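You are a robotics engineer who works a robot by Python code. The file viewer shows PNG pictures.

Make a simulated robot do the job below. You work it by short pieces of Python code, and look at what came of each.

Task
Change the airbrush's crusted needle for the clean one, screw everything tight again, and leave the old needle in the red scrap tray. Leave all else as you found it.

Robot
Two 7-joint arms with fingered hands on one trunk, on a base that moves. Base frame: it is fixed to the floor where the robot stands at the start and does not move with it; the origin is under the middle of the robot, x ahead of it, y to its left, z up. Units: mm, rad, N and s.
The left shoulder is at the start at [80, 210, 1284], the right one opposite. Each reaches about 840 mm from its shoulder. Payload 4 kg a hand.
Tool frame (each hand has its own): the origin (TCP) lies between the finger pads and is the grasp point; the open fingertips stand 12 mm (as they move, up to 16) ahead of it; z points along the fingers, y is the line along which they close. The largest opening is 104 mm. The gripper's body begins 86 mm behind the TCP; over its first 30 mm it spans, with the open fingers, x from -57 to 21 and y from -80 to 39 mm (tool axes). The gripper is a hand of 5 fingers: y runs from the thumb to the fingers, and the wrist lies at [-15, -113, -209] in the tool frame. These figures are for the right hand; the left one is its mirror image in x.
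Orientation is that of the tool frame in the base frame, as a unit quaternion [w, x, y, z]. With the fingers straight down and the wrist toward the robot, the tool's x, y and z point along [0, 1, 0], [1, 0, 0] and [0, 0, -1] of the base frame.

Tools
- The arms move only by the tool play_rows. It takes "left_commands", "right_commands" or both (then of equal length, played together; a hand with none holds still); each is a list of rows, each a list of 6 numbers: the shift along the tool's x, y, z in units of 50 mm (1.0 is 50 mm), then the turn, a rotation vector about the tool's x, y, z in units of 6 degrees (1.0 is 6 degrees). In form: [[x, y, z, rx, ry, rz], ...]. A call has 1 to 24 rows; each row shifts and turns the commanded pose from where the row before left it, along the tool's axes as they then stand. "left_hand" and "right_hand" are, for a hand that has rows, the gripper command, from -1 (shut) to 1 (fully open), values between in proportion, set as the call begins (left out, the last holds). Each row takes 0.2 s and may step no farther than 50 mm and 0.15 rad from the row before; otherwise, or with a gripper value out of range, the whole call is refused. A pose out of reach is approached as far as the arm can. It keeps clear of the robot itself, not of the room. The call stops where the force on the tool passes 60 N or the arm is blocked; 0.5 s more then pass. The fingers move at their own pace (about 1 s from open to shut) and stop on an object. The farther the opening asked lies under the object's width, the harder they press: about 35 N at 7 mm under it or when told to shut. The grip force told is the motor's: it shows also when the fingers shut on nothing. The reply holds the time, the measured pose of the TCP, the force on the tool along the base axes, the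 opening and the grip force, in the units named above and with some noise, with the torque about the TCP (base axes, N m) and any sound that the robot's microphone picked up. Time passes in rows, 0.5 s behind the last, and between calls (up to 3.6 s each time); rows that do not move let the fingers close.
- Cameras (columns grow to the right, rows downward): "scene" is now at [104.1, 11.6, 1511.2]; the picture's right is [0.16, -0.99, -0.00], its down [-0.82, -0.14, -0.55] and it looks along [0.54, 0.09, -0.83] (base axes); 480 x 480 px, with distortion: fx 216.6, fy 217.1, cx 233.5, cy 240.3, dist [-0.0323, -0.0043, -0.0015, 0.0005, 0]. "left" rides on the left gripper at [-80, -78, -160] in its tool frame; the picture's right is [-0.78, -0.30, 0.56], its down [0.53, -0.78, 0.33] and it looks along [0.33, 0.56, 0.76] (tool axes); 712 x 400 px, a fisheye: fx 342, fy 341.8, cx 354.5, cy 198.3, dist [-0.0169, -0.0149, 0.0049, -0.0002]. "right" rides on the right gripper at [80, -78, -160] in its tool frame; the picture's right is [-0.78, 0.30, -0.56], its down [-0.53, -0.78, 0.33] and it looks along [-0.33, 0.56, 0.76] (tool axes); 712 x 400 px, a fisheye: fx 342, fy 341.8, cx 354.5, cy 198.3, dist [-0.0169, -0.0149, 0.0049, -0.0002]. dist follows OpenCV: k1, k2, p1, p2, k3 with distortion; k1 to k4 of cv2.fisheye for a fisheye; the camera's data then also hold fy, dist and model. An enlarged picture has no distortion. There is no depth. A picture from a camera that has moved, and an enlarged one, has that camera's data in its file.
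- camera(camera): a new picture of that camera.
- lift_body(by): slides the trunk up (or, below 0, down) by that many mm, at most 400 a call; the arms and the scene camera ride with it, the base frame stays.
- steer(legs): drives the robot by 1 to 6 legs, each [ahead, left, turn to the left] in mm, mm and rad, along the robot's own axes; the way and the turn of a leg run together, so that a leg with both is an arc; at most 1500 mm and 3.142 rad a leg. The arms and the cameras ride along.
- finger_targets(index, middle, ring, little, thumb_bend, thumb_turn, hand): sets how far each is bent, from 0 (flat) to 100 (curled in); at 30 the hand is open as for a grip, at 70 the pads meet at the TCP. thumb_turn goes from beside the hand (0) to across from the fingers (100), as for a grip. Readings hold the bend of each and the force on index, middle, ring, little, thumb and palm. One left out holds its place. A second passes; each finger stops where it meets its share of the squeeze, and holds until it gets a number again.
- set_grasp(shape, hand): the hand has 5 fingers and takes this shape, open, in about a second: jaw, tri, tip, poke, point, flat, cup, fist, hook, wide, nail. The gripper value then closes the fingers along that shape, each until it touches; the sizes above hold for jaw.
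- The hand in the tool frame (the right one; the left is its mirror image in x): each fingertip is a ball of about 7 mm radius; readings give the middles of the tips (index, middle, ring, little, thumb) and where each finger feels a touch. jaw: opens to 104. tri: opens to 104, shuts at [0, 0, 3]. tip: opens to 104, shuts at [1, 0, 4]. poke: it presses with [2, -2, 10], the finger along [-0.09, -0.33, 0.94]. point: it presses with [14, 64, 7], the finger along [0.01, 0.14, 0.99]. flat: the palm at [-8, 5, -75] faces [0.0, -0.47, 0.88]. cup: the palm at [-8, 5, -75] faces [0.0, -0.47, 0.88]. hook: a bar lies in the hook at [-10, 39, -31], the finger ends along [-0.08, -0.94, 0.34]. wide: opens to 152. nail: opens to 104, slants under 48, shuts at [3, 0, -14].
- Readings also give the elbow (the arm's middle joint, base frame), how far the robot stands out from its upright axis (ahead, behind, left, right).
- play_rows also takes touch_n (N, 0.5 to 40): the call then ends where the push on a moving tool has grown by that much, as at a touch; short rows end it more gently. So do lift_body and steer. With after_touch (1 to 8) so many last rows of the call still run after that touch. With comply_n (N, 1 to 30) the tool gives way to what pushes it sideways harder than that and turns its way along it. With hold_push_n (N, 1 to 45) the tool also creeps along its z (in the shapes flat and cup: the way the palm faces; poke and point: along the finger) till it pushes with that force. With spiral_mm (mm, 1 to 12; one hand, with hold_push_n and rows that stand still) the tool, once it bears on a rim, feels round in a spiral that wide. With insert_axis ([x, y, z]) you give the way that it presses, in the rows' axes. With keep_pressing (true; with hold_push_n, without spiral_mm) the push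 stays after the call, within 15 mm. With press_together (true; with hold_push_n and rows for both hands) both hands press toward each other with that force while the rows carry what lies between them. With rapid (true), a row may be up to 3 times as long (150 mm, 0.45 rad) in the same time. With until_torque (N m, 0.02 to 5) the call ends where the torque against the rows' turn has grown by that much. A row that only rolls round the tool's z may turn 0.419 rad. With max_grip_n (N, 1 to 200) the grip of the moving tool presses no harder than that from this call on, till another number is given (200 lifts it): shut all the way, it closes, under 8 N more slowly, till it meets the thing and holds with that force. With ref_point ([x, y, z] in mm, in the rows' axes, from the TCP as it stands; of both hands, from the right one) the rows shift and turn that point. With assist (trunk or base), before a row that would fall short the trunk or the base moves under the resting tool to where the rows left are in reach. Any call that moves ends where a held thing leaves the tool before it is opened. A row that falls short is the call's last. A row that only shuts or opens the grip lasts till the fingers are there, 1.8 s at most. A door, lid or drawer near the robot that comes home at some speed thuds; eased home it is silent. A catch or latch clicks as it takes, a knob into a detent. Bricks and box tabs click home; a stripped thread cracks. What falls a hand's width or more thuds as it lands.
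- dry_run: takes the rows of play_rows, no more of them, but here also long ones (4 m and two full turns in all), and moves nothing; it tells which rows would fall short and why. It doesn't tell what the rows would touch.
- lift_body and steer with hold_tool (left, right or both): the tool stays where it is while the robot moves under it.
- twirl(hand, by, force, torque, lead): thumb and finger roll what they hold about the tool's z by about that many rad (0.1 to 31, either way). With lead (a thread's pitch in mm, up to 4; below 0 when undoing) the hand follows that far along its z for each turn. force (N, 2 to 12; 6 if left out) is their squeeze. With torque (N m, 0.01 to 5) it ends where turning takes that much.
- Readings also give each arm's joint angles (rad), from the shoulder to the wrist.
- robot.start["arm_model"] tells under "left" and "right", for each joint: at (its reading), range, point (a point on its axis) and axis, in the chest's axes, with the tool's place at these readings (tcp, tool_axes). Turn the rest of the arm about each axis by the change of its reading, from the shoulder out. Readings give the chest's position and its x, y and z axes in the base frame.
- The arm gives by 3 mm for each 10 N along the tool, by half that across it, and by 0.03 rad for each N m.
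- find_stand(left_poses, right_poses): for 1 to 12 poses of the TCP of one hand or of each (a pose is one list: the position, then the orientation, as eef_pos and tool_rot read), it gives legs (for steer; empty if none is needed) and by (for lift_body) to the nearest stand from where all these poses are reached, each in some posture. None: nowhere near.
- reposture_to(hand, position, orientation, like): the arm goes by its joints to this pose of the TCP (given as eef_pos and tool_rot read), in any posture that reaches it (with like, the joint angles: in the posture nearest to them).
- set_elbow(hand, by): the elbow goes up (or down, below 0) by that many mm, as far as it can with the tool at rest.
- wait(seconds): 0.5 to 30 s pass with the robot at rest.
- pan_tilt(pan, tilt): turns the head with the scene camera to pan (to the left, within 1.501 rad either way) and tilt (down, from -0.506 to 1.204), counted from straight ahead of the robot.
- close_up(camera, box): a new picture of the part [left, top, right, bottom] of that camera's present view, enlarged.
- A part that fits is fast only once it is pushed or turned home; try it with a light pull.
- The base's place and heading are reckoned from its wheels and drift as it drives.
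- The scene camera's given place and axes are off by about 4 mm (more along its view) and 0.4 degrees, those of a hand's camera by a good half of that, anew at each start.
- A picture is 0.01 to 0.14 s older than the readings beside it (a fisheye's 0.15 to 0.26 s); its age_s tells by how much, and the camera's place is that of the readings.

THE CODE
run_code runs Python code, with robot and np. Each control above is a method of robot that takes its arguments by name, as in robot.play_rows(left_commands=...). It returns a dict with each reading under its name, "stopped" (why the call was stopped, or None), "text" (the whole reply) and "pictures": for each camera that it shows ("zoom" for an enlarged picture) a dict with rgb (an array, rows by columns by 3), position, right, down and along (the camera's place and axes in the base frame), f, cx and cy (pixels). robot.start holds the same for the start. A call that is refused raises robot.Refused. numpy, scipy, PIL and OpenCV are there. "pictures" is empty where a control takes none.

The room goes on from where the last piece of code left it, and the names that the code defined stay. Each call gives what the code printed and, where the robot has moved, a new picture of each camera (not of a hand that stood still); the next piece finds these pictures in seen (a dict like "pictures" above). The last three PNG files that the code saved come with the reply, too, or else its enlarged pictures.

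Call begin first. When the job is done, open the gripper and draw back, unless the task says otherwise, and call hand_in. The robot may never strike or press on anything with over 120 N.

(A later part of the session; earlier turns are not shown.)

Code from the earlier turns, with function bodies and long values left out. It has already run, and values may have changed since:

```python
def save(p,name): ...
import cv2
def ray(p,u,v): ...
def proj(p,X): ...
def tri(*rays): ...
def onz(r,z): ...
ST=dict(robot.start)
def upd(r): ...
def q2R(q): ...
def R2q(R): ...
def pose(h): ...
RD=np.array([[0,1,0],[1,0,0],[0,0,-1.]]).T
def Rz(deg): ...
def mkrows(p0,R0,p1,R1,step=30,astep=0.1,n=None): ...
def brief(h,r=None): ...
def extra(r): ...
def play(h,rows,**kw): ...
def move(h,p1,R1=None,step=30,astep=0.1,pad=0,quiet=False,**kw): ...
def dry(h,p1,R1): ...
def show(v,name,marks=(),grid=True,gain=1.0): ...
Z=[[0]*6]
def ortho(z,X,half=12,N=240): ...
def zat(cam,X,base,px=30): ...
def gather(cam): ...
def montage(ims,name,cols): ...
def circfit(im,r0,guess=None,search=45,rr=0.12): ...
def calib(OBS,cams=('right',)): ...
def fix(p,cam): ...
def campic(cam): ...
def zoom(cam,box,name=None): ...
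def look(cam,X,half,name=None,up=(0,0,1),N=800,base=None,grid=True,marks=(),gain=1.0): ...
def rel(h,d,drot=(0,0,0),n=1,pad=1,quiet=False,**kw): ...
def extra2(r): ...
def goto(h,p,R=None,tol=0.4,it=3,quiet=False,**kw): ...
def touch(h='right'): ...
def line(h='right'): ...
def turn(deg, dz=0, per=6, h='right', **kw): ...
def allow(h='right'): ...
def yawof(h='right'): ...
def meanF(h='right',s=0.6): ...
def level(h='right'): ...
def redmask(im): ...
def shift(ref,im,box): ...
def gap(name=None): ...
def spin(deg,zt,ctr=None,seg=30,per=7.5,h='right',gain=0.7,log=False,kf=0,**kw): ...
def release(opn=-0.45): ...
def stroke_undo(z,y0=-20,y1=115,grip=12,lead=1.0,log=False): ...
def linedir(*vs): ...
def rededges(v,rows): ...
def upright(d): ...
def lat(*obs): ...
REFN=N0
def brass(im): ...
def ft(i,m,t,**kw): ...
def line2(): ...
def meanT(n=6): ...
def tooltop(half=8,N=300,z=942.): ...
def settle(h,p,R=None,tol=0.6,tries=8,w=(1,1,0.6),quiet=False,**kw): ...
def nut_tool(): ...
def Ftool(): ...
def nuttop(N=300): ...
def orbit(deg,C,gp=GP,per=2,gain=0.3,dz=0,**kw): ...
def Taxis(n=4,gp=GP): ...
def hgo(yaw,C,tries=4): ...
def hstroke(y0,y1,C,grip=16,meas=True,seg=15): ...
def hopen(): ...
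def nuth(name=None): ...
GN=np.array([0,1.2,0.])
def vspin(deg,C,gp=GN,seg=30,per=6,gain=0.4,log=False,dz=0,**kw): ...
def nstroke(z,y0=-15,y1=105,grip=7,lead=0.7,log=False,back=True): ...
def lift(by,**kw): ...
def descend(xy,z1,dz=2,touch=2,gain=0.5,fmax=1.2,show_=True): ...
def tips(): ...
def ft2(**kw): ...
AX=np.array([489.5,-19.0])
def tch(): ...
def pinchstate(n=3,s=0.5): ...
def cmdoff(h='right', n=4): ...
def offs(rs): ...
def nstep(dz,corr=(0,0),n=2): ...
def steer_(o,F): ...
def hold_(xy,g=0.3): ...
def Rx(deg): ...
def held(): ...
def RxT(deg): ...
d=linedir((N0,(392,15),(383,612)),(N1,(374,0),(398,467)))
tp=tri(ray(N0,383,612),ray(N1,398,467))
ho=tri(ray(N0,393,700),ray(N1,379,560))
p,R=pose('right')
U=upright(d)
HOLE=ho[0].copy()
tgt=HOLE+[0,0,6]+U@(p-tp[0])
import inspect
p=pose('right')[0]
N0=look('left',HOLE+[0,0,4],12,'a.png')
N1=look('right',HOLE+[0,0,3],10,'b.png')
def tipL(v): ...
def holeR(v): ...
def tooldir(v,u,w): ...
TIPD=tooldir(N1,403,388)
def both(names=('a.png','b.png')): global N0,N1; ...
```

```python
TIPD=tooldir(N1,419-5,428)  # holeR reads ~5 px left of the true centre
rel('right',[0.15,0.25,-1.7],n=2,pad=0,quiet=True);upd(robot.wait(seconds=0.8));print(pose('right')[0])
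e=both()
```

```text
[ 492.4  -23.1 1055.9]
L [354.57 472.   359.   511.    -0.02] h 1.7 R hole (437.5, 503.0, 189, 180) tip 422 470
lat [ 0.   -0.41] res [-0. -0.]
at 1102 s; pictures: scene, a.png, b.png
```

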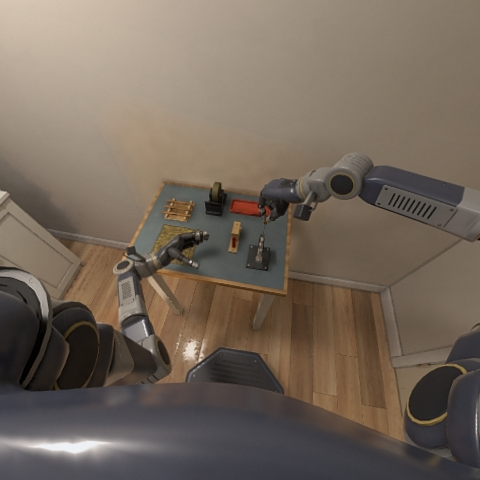

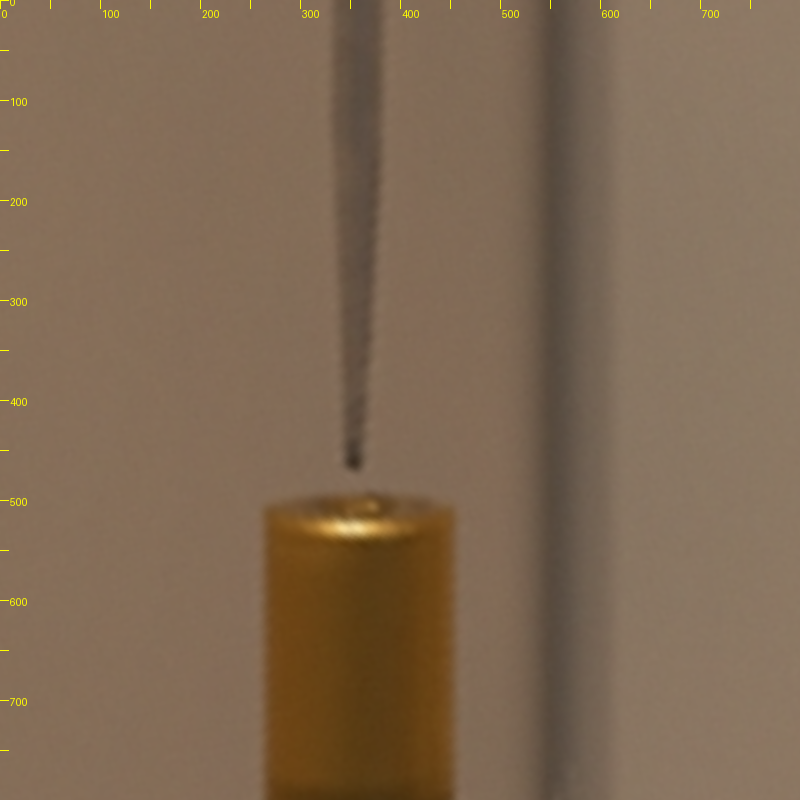

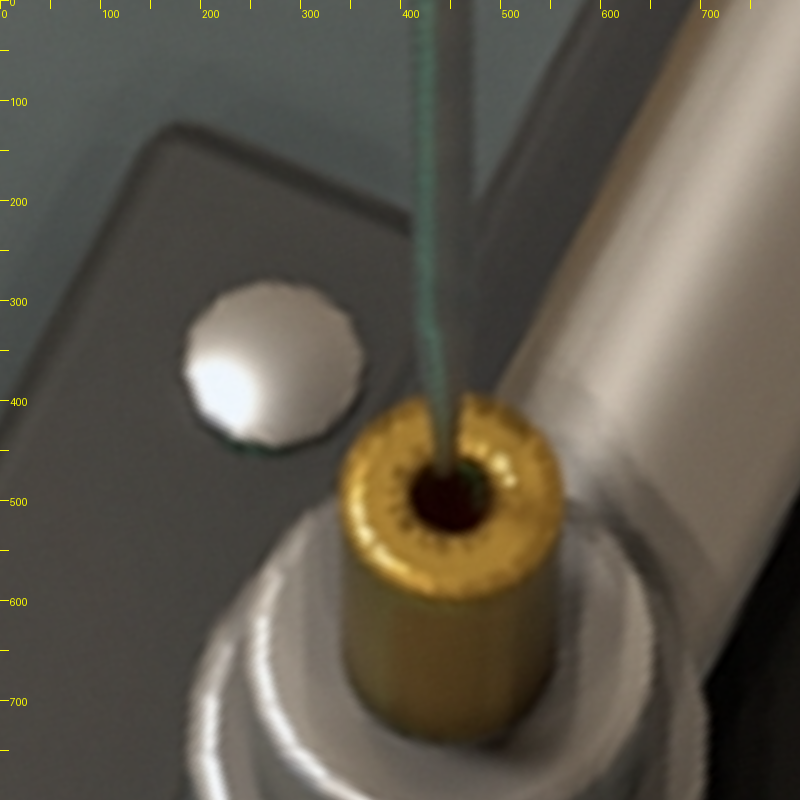

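```python
o,F,st=nstep(-2.2,n=3)
N0=look('left',HOLE+[0,0,4],12,'a.png');N1=look('right',HOLE+[0,0,3],10,'b.png')
```

```text
[ 493.3  -23.7 1052.7] off 0.55 Ft [ 0.39 -0.03  0.4 ] x 4.9 6.0 ff 3.3 3.5
at 1103 s; pictures: scene, a.png, b.png
```

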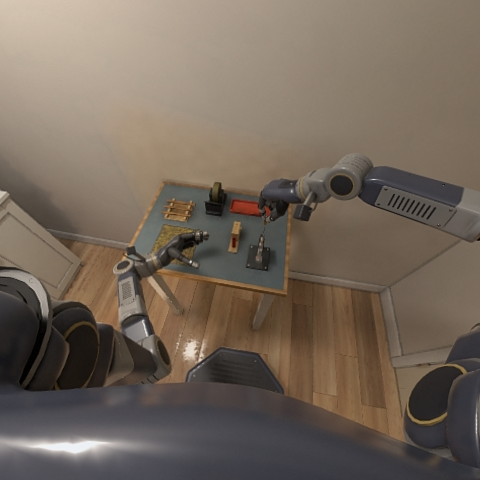

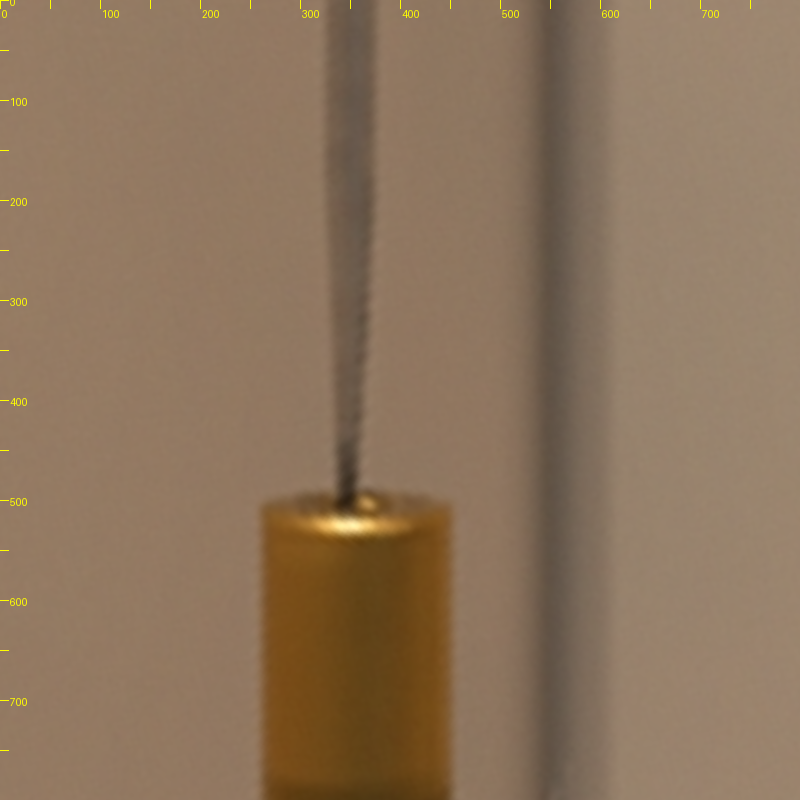

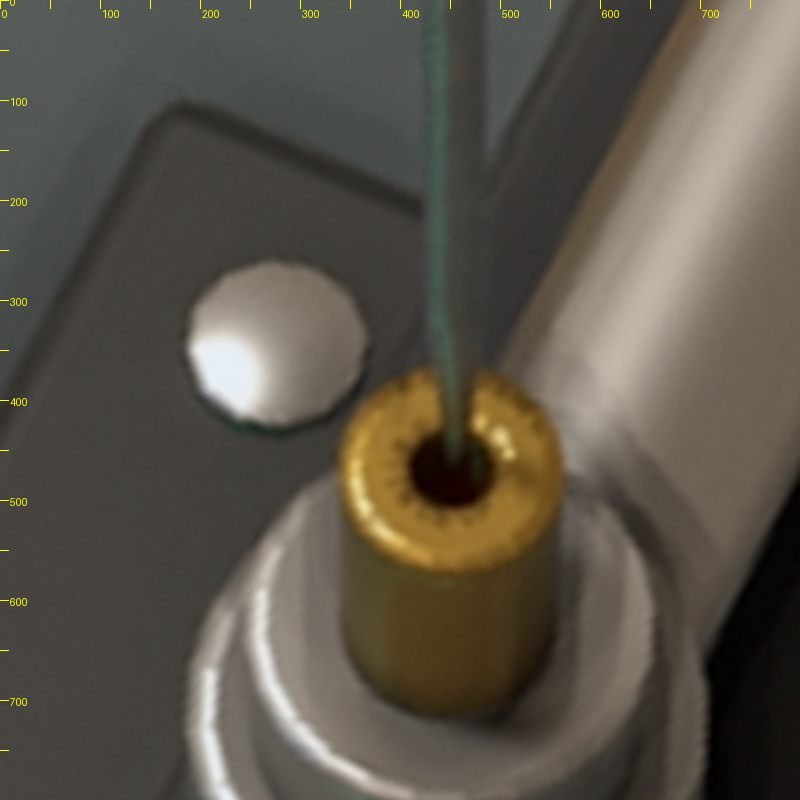

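```python
o,F,st=nstep(-3,n=3)
if not st and held() and abs(o)<1.3: o,F,st=nstep(-5,n=3)
N0=look('left',HOLE+[0,0,55],65,'a.png');N1=look('right',HOLE+[0,0,25],30,'b.png')
pinchstate(2)
```

```text
[ 492.7  -23.9 1051.1] off 0.65 Ft [ 0.29 -0.05 -0.05] x 4.9 6.0 ff 3.3 3.5 
[ 493.   -24.1 1044.2] off 0.52 Ft [-0.1  -0.66  0.01] x 4.9 6.0 ff 3.3 3.4 
t1107 [ 493.   -24.1 1044.2] Ftool [ 0.33  0.34 -0.1 ] idx [4.9, 7.7, 3.0] th [6.0, -4.9, 2.1] ff 3.2 3.3 touch [[6.2, 2.8, 3.3], [5.9, 1.2, 2.7]]
at 1107 s; pictures: scene, right, a.png, b.png
```

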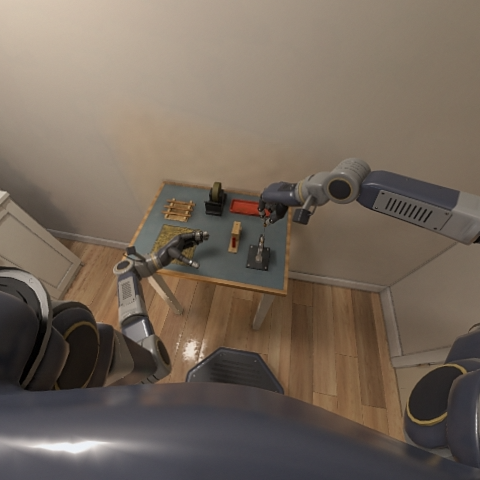

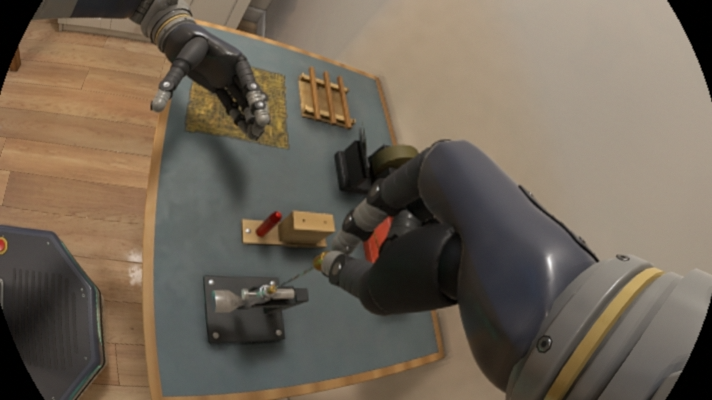

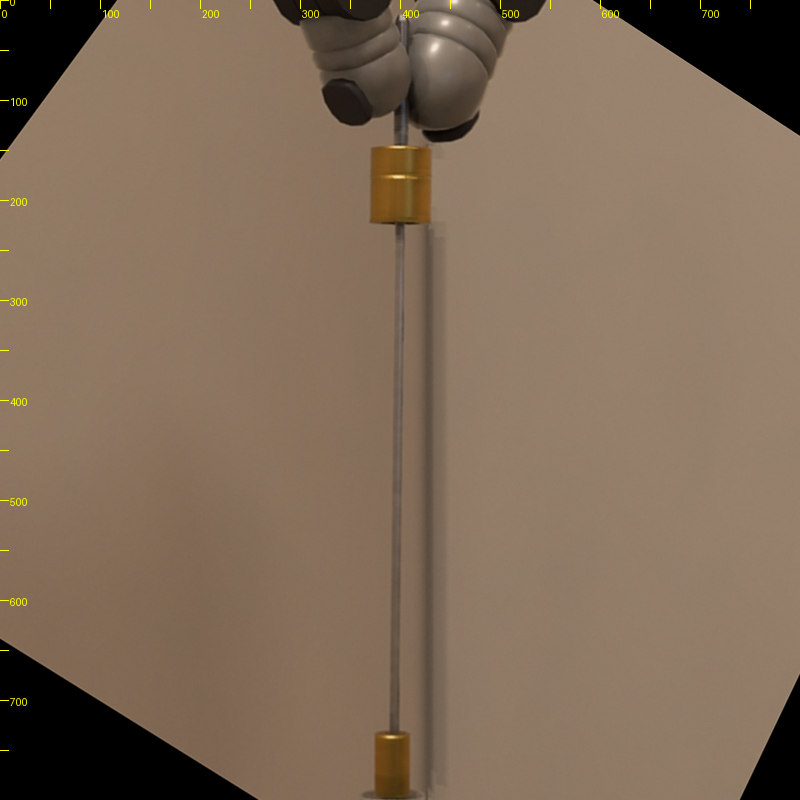

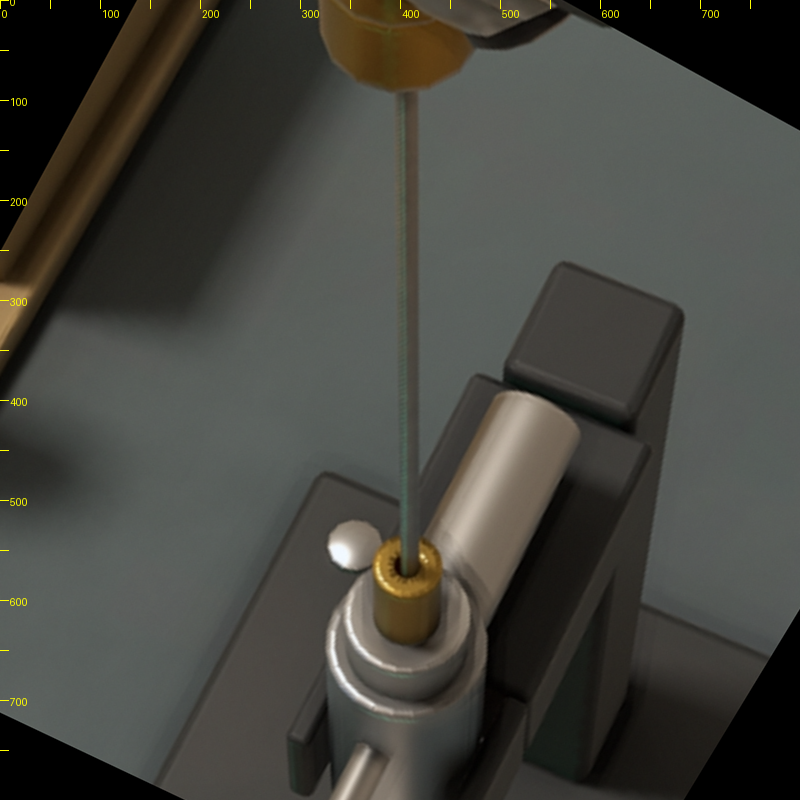

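```python
XY=np.array([493.8,-23.8])
for i in range(7):
    o,F,st=nstep(-5,hold_(XY,0.3))
    if st or not held() or o is None or abs(o)>1.3 or abs(F[2])>2: break
N0=look('left',HOLE+[0,0,40],55,'a.png');N1=look('right',HOLE+[0,0,20],30,'b.png')
pinchstate(2)
```

```text
[ 492.7  -24.  1040.4] off 0.6 Ft [-0.27  0.29 -0.1 ] x 4.9 6.0 ff 3.3 3.5 
[ 493.6  -21.8 1035.6] off 0.1 Ft [-0.08  0.31  0.25] x 4.9 6.0 ff 3.3 3.4 
[ 493.   -23.4 1030.2] off 0.42 Ft [ 0.15 -0.32 -0.42] x 4.9 6.0 ff 3.2 3.4 
[ 492.5  -24.3 1024.2] off 0.9 Ft [-0.34  0.16  0.03] x 4.9 6.0 ff 3.3 3.5 
[ 493.7  -24.  1021.7] off 0.05 Ft [ 0.13  0.32 -0.2 ] x 4.9 6.0 ff 3.3 3.4 
[ 494.5  -22.4 1012.8] off 0.7 Ft [ 0.34 -0.37 -0.11] x 4.9 6.0 ff 3.2 3.3 
[ 494.2  -23.4 1009.5] off 0.57 Ft [ 0.16 -0.22 -0.05] x 4.9 6.0 ff 3.2 3.5 
t1117 [ 494.3  -23.4 1009.5] Ftool [ 0.09 -0.05  0.14] idx [4.9, 7.7, 3.0] th [6.0, -4.9, 2.1] ff 3.3 3.5 touch [[5.6, 2.8, 3.4], [6.2, 1.2, 2.9]]
at 1117 s; pictures: scene, right, a.png, b.png
```

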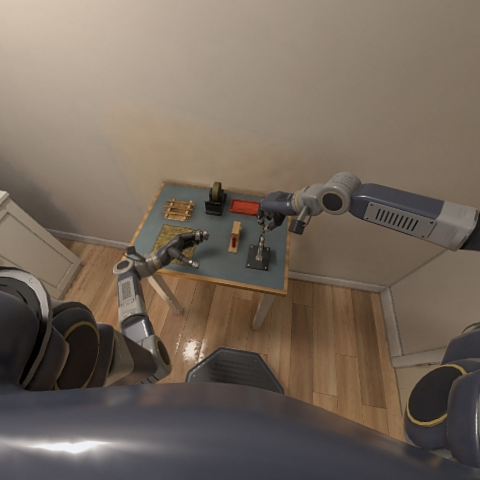

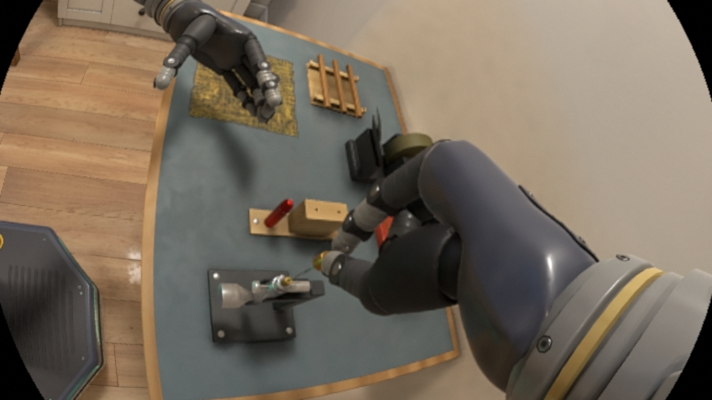

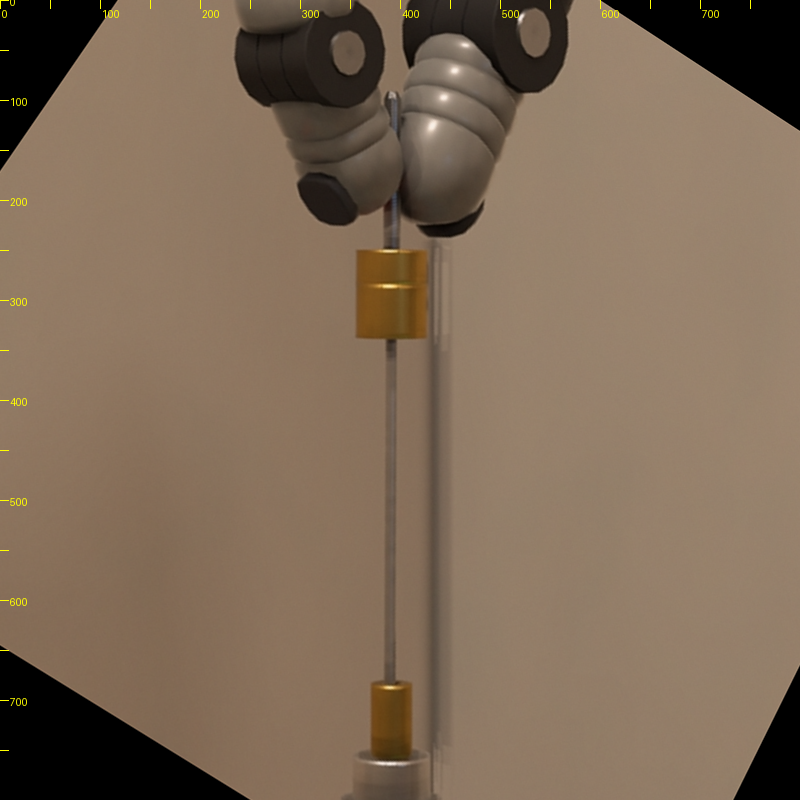

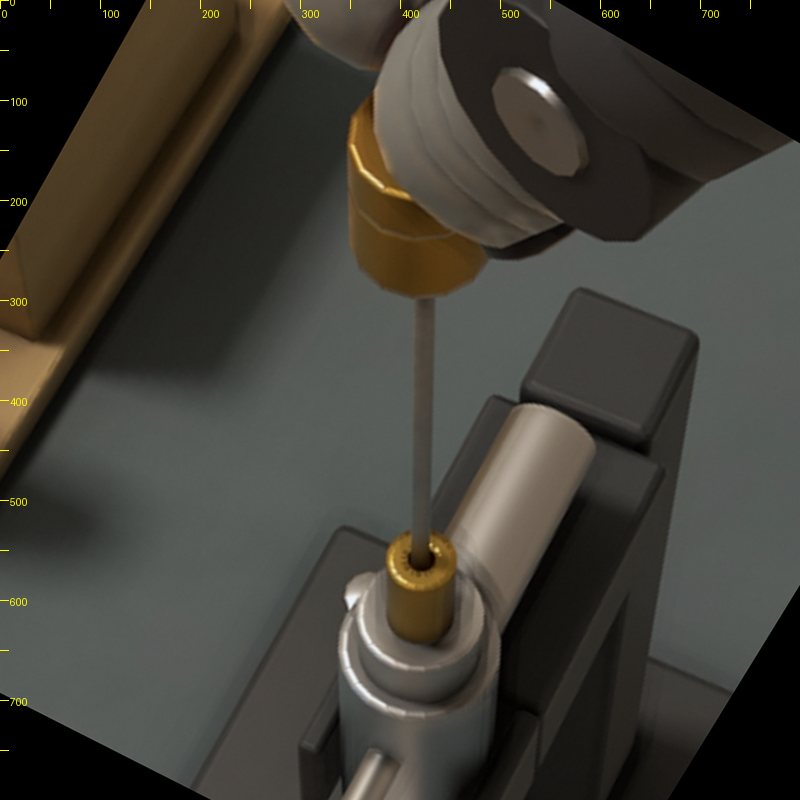

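```python
XY=np.array([494.1,-23.5])
for i in range(10):
    if pose('right')[0][2]<968: break
    o,F,st=nstep(-5,hold_(XY,0.25))
    if st or not held() or o is None or abs(o)>1.4 or abs(F[2])>2: break
N0=look('left',HOLE+[0,0,15],30,'a.png');N1=look('right',HOLE+[0,0,10],25,'b.png')
pinchstate(2)
```

```text
[ 493.7  -24.1 1004.3] off 0.55 Ft [ 0.12 -0.47  0.36] x 4.9 6.0 ff 3.3 3.4 
[ 493.8  -23.6 1000.8] off 0.77 Ft [-0.03  0.    0.64] x 4.9 6.0 ff 3.4 3.5 
[492.9 -23.8 995.4] off 0.6 Ft [-0.15  0.13 -0.27] x 4.9 6.0 ff 3.3 3.4 
[493.7 -24.6 990.1] off 0.37 Ft [0.49 0.27 0.14] x 4.9 6.0 ff 3.2 3.4 
[494.2 -23.5 984.4] off 0.5 Ft [-0.39  0.23  0.11] x 4.9 6.0 ff 3.3 3.4 
[493.4 -23.4 978.9] off 0.4 Ft [ 0.38  0.87 -0.22] x 4.9 6.0 ff 3.3 3.4 
[494.1 -20.5 974.8] off 0.62 Ft [-0.52  0.57 -0.01] x 6.6 5.2 ff 2.8 1.1 
[494.3 -23.  969.4] off 0.1 Ft [ 0.3   0.23 -0.23] x 4.9 7.4 ff 3.8 3.5 
[494.4 -23.6 965. ] off -0.15 Ft [0.32 0.26 0.21] x 4.9 7.4 ff 3.9 3.5 
t1129 [494.3 -23.6 965.1] Ftool [ 0.02  0.51 -0.05] idx [4.9, 7.7, 3.3] th [7.4, -5.6, 1.7] ff 3.9 3.5 touch [[5.8, 2.3, 3.6], [5.3, -0.0, 1.8]]
at 1129 s; pictures: scene, right, a.png, b.png
```

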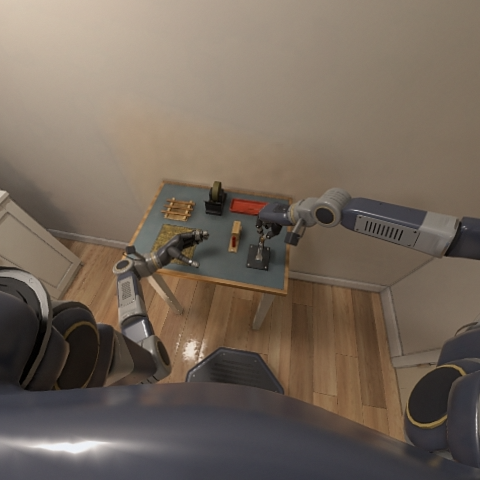

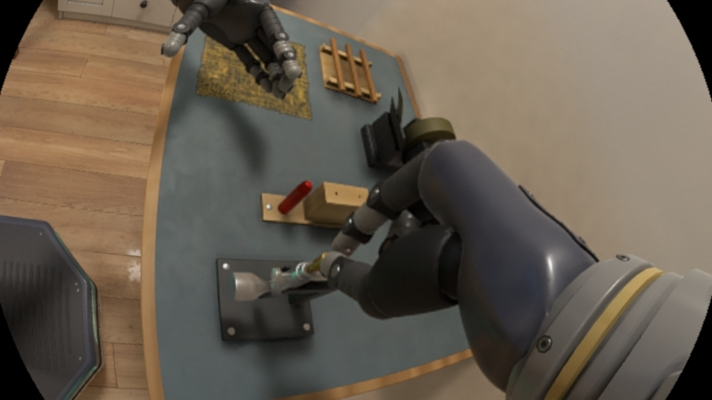

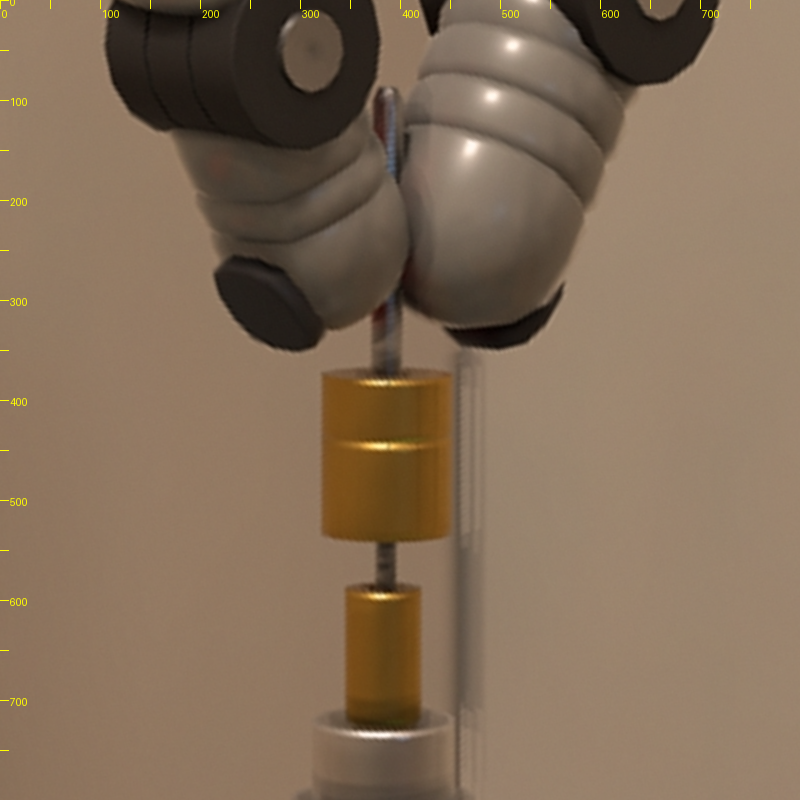

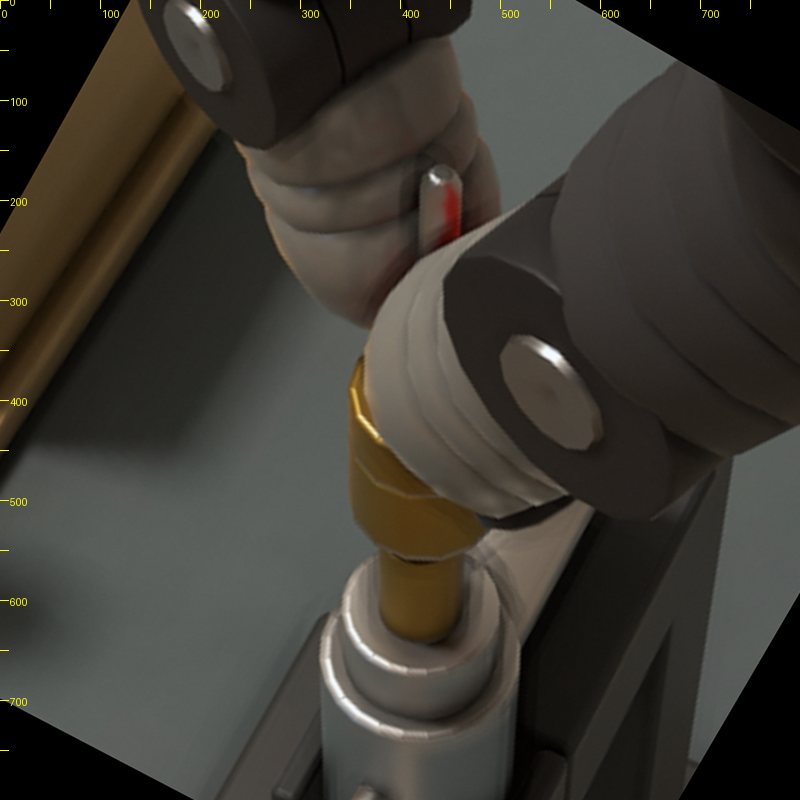

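```python
for dz in (-3,-3,-2.5):
    o,F,st=nstep(dz,hold_(XY,0.2))
    if st or not held() or abs(F[2])>1.5: break
t,s,v=nuth('a.png');print(t,s)
pinchstate(2)
```

```text
[492.7 -22.5 961. ] off -0.53 Ft [ 0.02  1.14 -0.51] x 4.9 7.4 ff 4.5 3.1 
[493.9 -24.2 958.8] off -0.33 Ft [-0.05 -0.53  0.52] x 4.9 7.4 ff 3.8 3.6 
[493.2 -23.6 955.1] off -0.2 Ft [ 0.36  0.21 -0.03] x 4.9 7.4 ff 3.8 3.6 
[2.1, 2.85] 0.99
t1134 [493.2 -23.6 955.2] Ftool [0.45 0.1  0.06] idx [4.9, 7.7, 3.3] th [7.4, -5.6, 1.7] ff 3.8 3.7 touch [[6.1, 2.3, 3.0], [6.6, 0.3, 2.4]]
at 1134 s; pictures: scene, right, a.png
```

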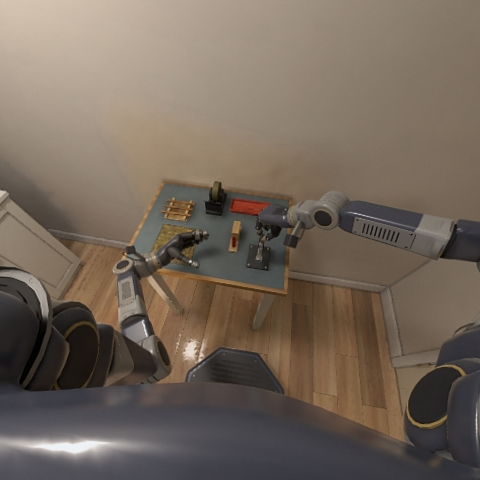

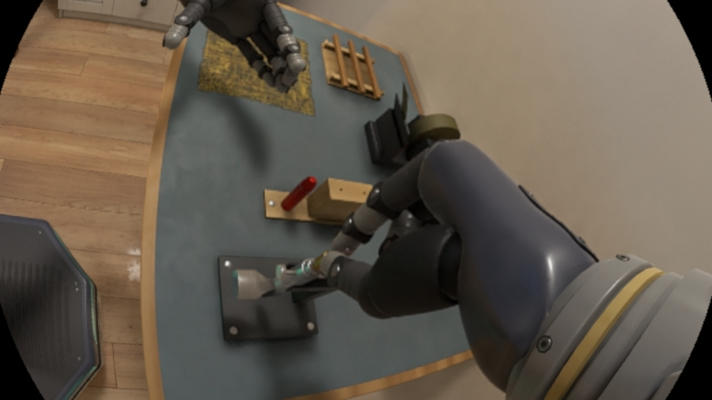

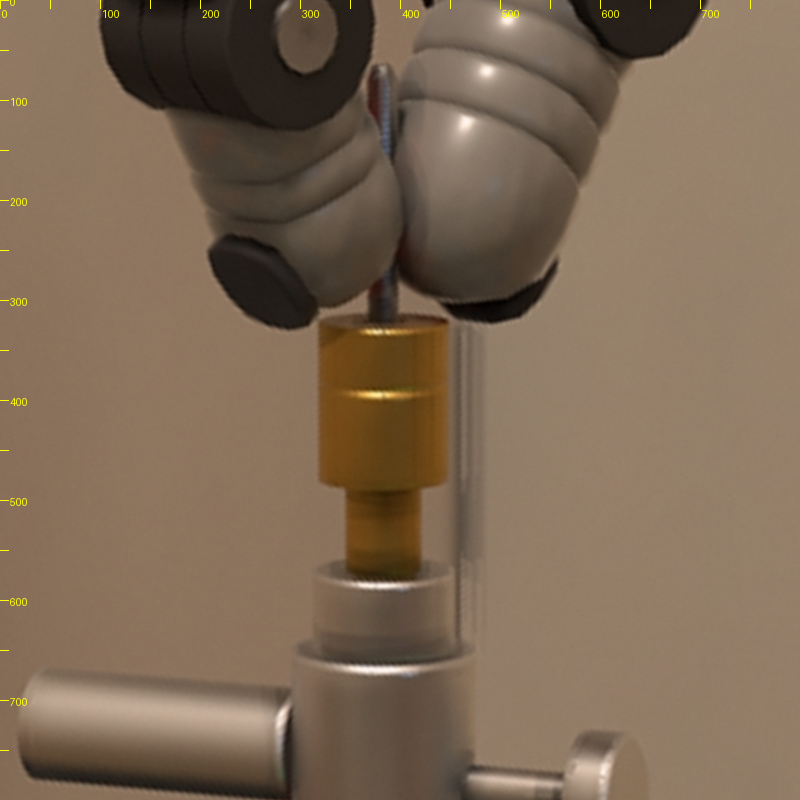

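```python
ft2(index=67,thumb_bend=67);ft2(index=62,thumb_bend=62);print(ST['right_fingertips'],ST['right_finger forces'])
rel('right',[0,0,45],n=6,pad=1)
t,s,v=nuth('a.png');print(t,s)
show(REFN,'b.png')
```

```text
[[6.1, 17.0, 4.5], [-9.3, -3.8, -47.2], [-25.0, -6.8, -55.7], [-36.2, -7.3, -61.6], [4.7, -18.7, 2.8]] [0.1, 0.1, 0.0, 0.0, 0.1, 0.0]
right t 1137.7 pos [ 494.2  -23.8 1001. ] rotv-from-down(deg) [ 3.82 -4.16 60.27] F [-0.4, -0.2, 0.0] T [0.02, 0.01, -0.02] open 21.7 grip 0.0 ff [0.0, 0.0, 0.0, 0.0, 0.0, 0.1] stopped None
[2.18, 2.1] 0.99
at 1138 s; pictures: scene, right, a.png, b.png
```

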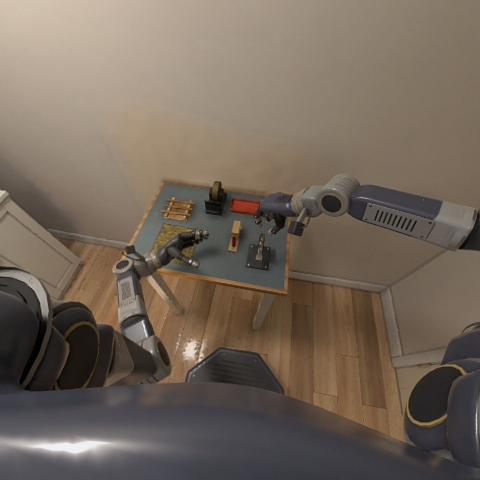

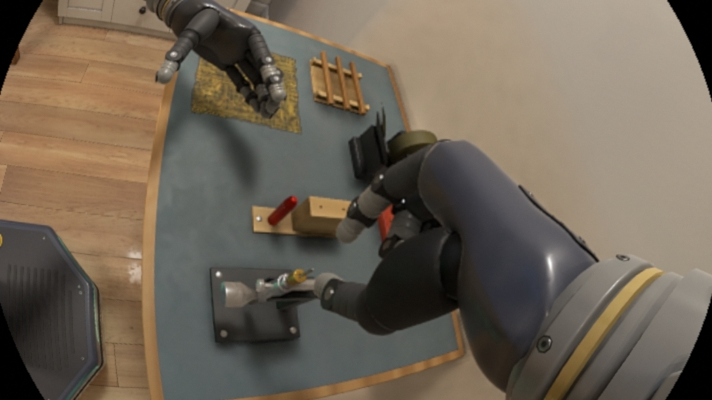

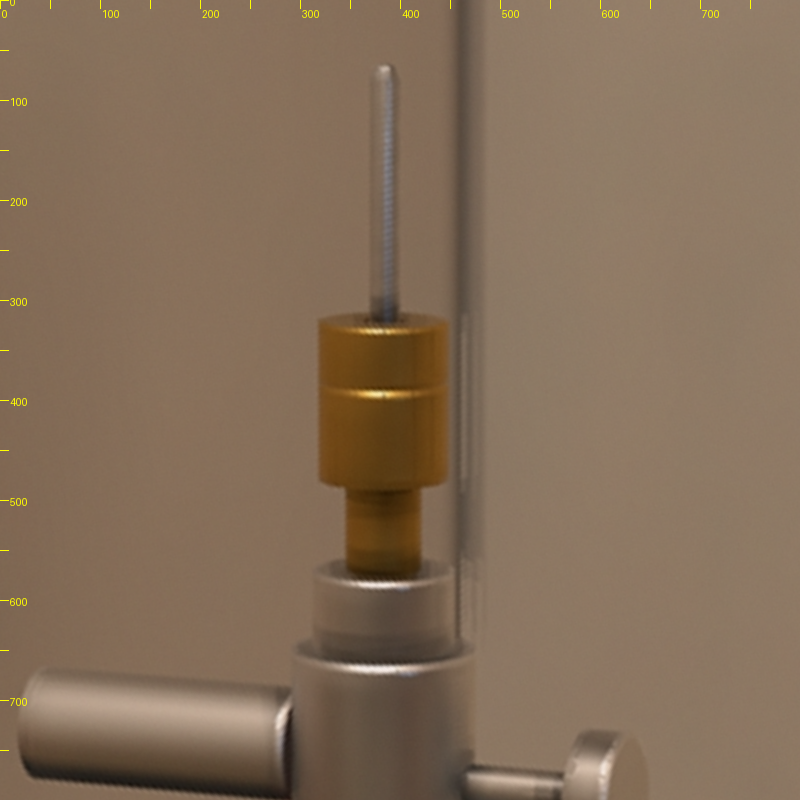

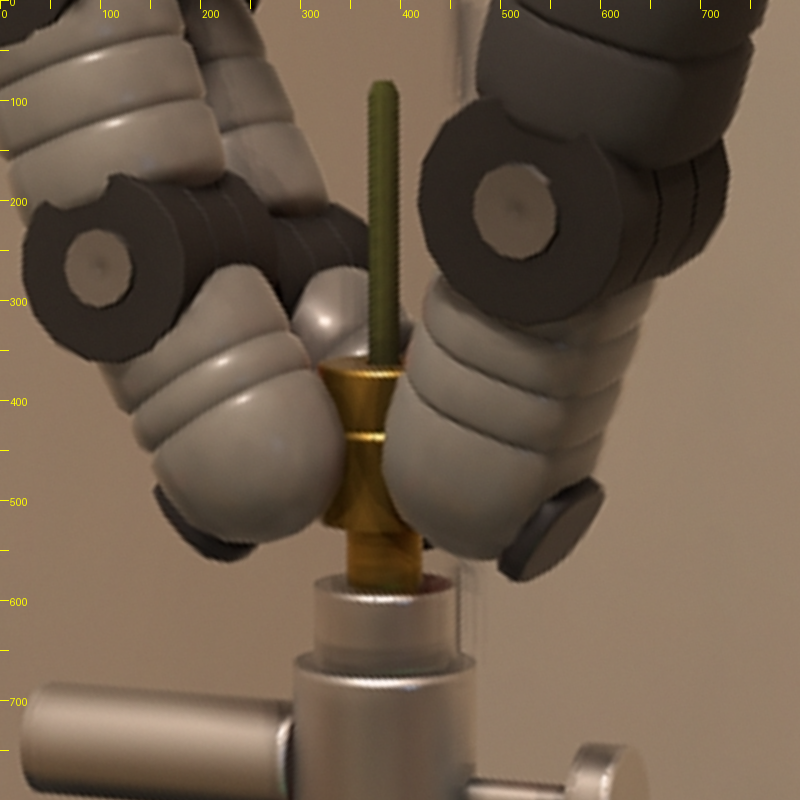

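```python
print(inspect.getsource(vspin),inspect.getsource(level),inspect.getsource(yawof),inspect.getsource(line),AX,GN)
upd(robot.set_grasp(shape='tri',hand='right'))
play('right',Z*5,right_hand=-0.5)
print(ST['right_fingertips'])
R=Rz(105)@RD
C=np.array([AX[0],AX[1],942.6])
settle('right',C-R@GN+[0,0,45],R,tol=0.8,tries=4)
settle('right',C-R@GN,R,tol=0.7,tries=5,step=8,touch_n=4)
upd(robot.wait(seconds=0.5))
t,s,v=nuth('a.png');print(t,s)
v=look('right',[488.5,-19,938],30,'b.png')
```

```text
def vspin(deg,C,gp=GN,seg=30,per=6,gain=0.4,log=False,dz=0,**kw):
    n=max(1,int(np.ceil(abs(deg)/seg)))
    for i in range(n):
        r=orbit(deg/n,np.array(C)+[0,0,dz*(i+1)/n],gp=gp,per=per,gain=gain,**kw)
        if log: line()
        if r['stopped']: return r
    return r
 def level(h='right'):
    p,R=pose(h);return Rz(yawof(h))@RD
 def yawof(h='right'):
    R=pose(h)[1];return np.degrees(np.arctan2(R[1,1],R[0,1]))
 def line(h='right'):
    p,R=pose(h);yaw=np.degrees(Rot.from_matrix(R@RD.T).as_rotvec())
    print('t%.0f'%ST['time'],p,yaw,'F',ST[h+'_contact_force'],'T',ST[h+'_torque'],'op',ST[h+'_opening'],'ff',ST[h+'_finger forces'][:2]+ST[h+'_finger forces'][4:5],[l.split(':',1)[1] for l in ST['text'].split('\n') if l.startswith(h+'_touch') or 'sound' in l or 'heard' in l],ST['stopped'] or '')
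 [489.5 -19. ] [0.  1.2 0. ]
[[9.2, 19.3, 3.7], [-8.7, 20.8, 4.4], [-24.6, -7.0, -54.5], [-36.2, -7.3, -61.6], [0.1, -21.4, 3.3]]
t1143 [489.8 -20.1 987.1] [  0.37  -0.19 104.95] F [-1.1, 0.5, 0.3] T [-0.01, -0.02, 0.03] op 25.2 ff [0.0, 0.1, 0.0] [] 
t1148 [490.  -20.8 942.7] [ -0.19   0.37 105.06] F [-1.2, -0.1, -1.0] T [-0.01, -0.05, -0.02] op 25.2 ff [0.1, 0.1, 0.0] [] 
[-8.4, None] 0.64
at 1149 s; pictures: scene, right, a.png, b.png
```

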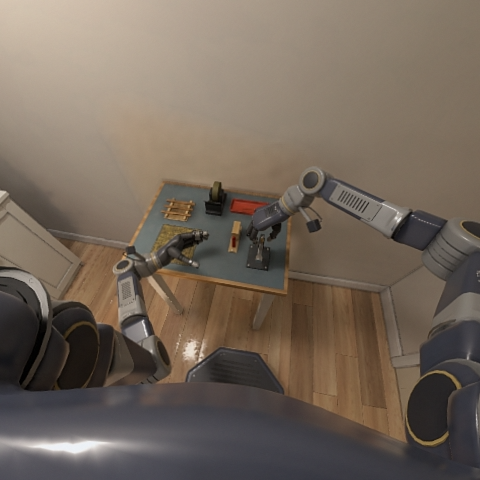

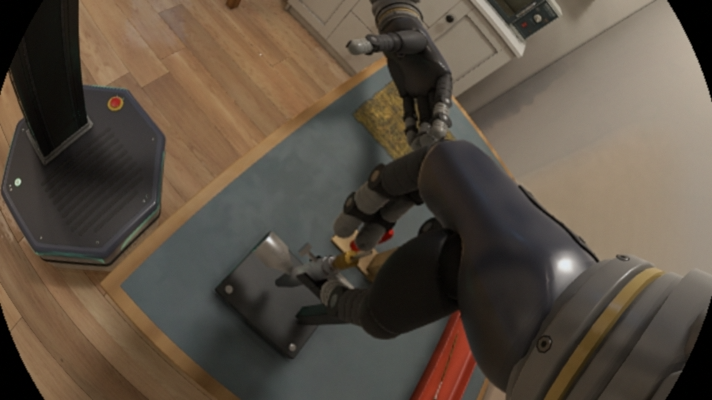

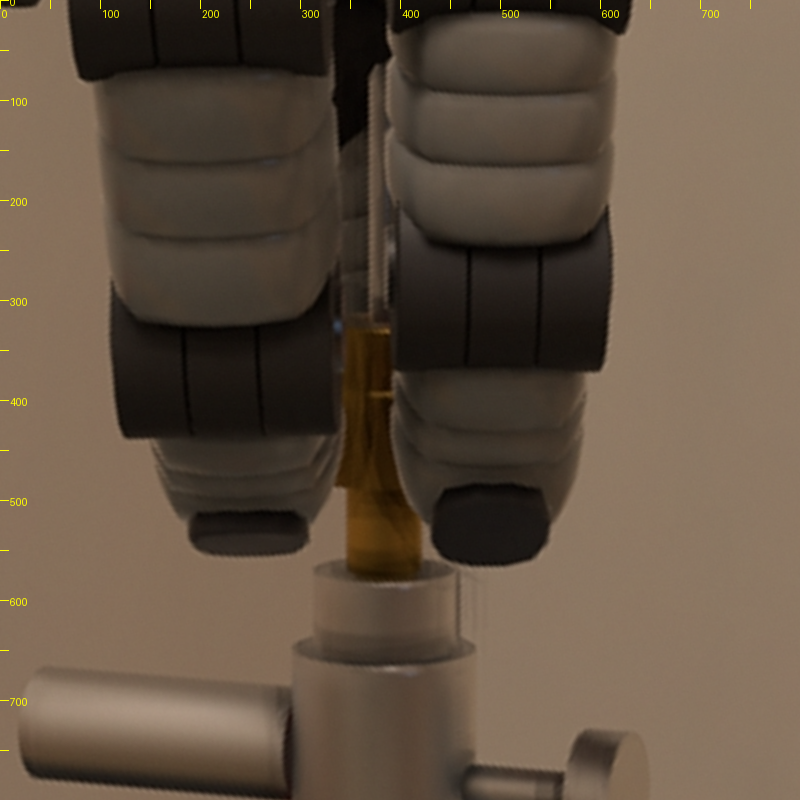

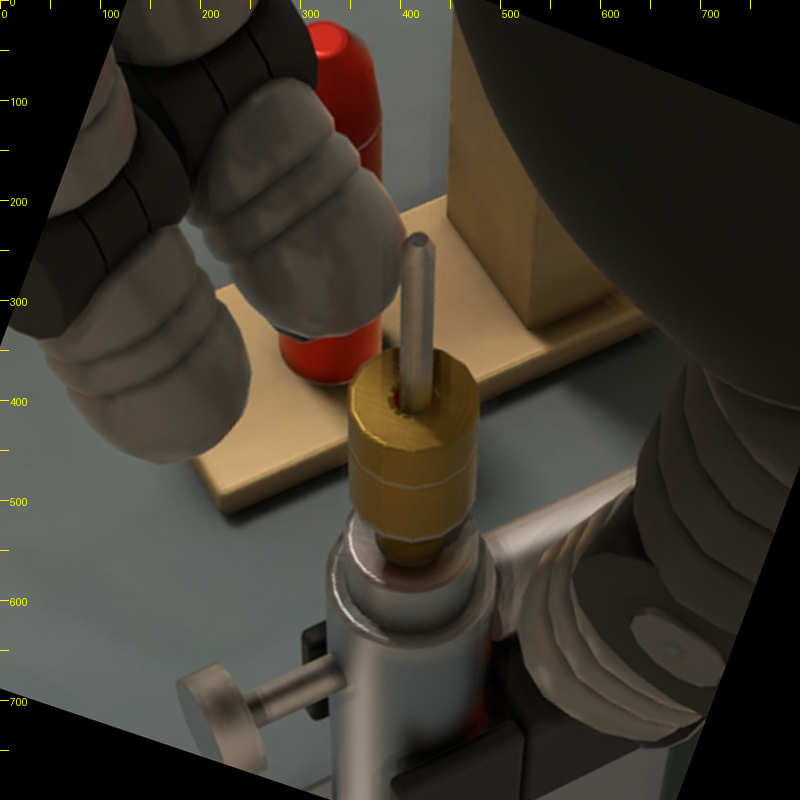

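```python
AX=np.array([488.9,-19.0])
nstroke(942.5,105,-15,grip=7,log=True,back=False)
release(-0.55);upd(robot.wait(seconds=0.5))
t,s,v=nuth('a.png');print(t,s)
```

```text
t1154 [489.3 -19.6 940.1] [  0.     0.37 105.06] F [-1.1, -0.3, 0.6] T [-0.04, 0.01, -0.03] op 0.3 ff [3.8, 3.2, 4.6] [' [[4.1, 1.8, 3.9], [-4.0, 5.5, 3.7], -, -, [-0.7, -4.3, 3.4]]'] 
t1155 [488.4 -20.5 943.1] [ 0.26  0.09 74.94] F [-1.3, 0.1, 0.4] T [-0.02, 0.0, 0.05] op 0.2 ff [4.1, 4.1, 4.2] [' [[2.9, 2.7, 4.1], [-4.7, 4.3, 3.5], -, -, [-0.7, -3.4, 3.3]]'] 
t1156 [488.1 -20.4 943.5] [ 0.5  -0.17 44.97] F [-1.0, 1.5, -0.5] T [0.03, -0.03, 0.0] op 0.1 ff [4.6, 4.5, 4.1] [' [[4.2, 2.6, 4.5], [-4.8, 4.1, 3.9], -, -, [0.8, -2.6, 3.0]]'] 
t1158 [488.  -19.5 942.6] [ 0.41 -0.41 14.79] F [-2.2, 0.2, 0.5] T [0.03, 0.0, -0.01] op 0.4 ff [4.7, 5.0, 5.2] [' [[4.5, 3.0, 3.4], [-5.2, 3.6, 4.2], -, -, [0.1, -3.6, 2.4]]'] 
t1159 [486.8 -18.3 942.1] [  0.41  -0.57 -15.11] F [0.1, 3.5, 0.4] T [0.01, 0.02, -0.01] op 0.5 ff [4.6, 2.8, 4.0] [' [[3.4, 1.9, 4.5], [-5.2, 4.3, 3.6], -, -, [-0.2, -3.6, 3.0]]'] 
[1.95, 1.88] 0.99
at 1161 s; pictures: scene, right, a.png
```

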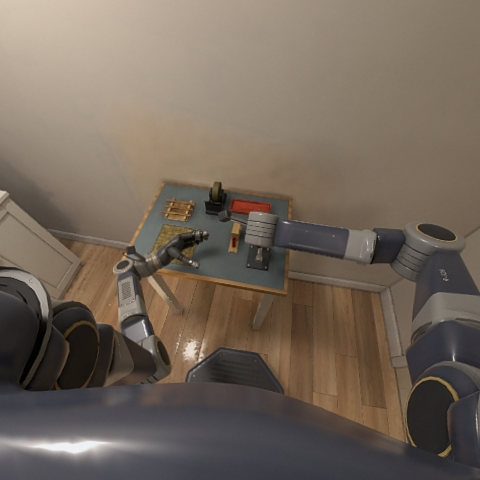

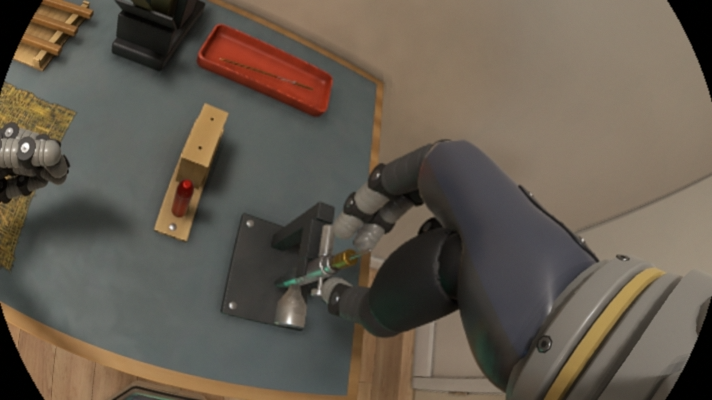

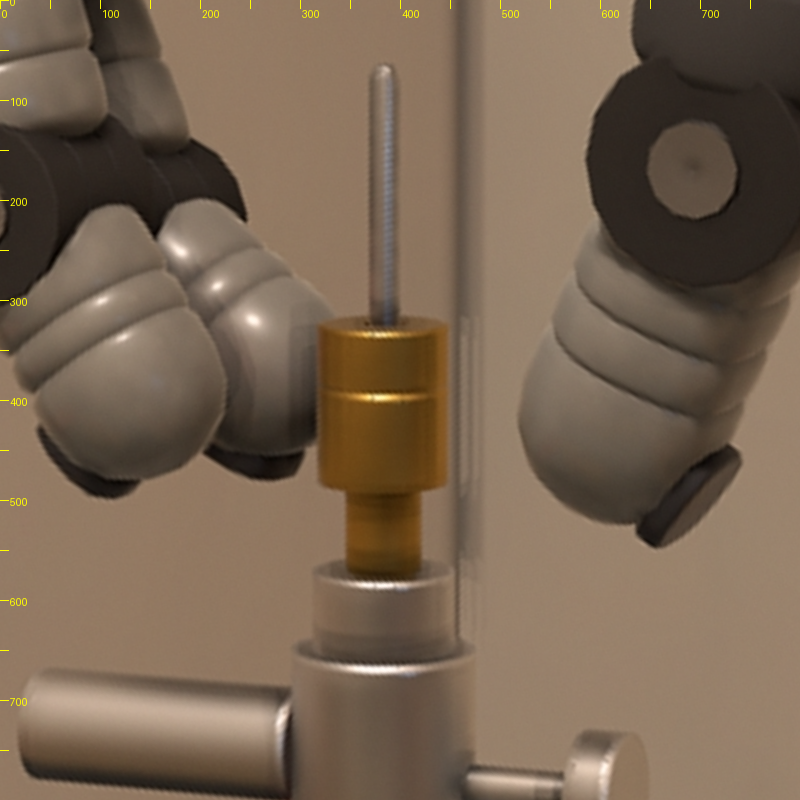

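```python
h=1.9
for i in range(4):
    nstroke(940.3+h,105,-15,grip=7,back=False)
    release(-0.55);upd(robot.wait(seconds=0.5))
    t,s,v=nuth('a.png');print(t,s)
    h2=np.mean([x for x in t if x is not None])
    if h-h2<0.08 or s<0.9: h=h2;break
    h=h2
```

```text
t1178 [488.6 -17.6 941.7] [ -0.08   0.41 -15.11] F [0.6, -1.4, 0.6] T [-0.01, 0.0, 0.0] op 2.1 ff [3.5, 5.7, 3.5] [' [[4.1, 5.5, 4.4], [-4.6, 2.9, 2.7], -, -, [-1.6, -2.8, 2.5]]'] 
[1.65, 1.57] 0.99
t1194 [488.1 -18.8 943.1] [ -0.33   0.16 -14.95] F [-2.1, -1.7, 0.8] T [-0.01, -0.01, 0.03] op 0.0 ff [5.6, 5.2, 6.2] [' [[5.4, 4.5, 4.4], [-4.3, 4.2, 3.7], -, -, [0.8, -1.9, 2.3]]'] 
[1.43, 1.43] 0.99
t1212 [486.7 -16.8 942.2] [ -0.24   0.57 -15.11] F [2.7, -0.8, 1.1] T [-0.03, 0.02, 0.03] op 2.7 ff [4.6, 5.7, 2.4] [' [[4.4, 3.8, 4.1], [-4.6, 3.8, 3.2], -, -, [-1.3, -1.6, 1.1]]'] 
[1.28, 1.2] 0.99
t1228 [486.9 -17.  940.6] [  0.57  -0.08 -14.95] F [-2.5, -1.7, -0.4] T [-0.04, 0.0, 0.01] op 0.0 ff [3.9, 5.0, 5.5] [' [[5.3, 3.7, 3.0], [-5.0, 4.2, 4.8], -, -, [0.0, -1.5, 2.7]]'] 
[1.05, 1.05] 0.99
at 1230 s; pictures: scene, a.png
```

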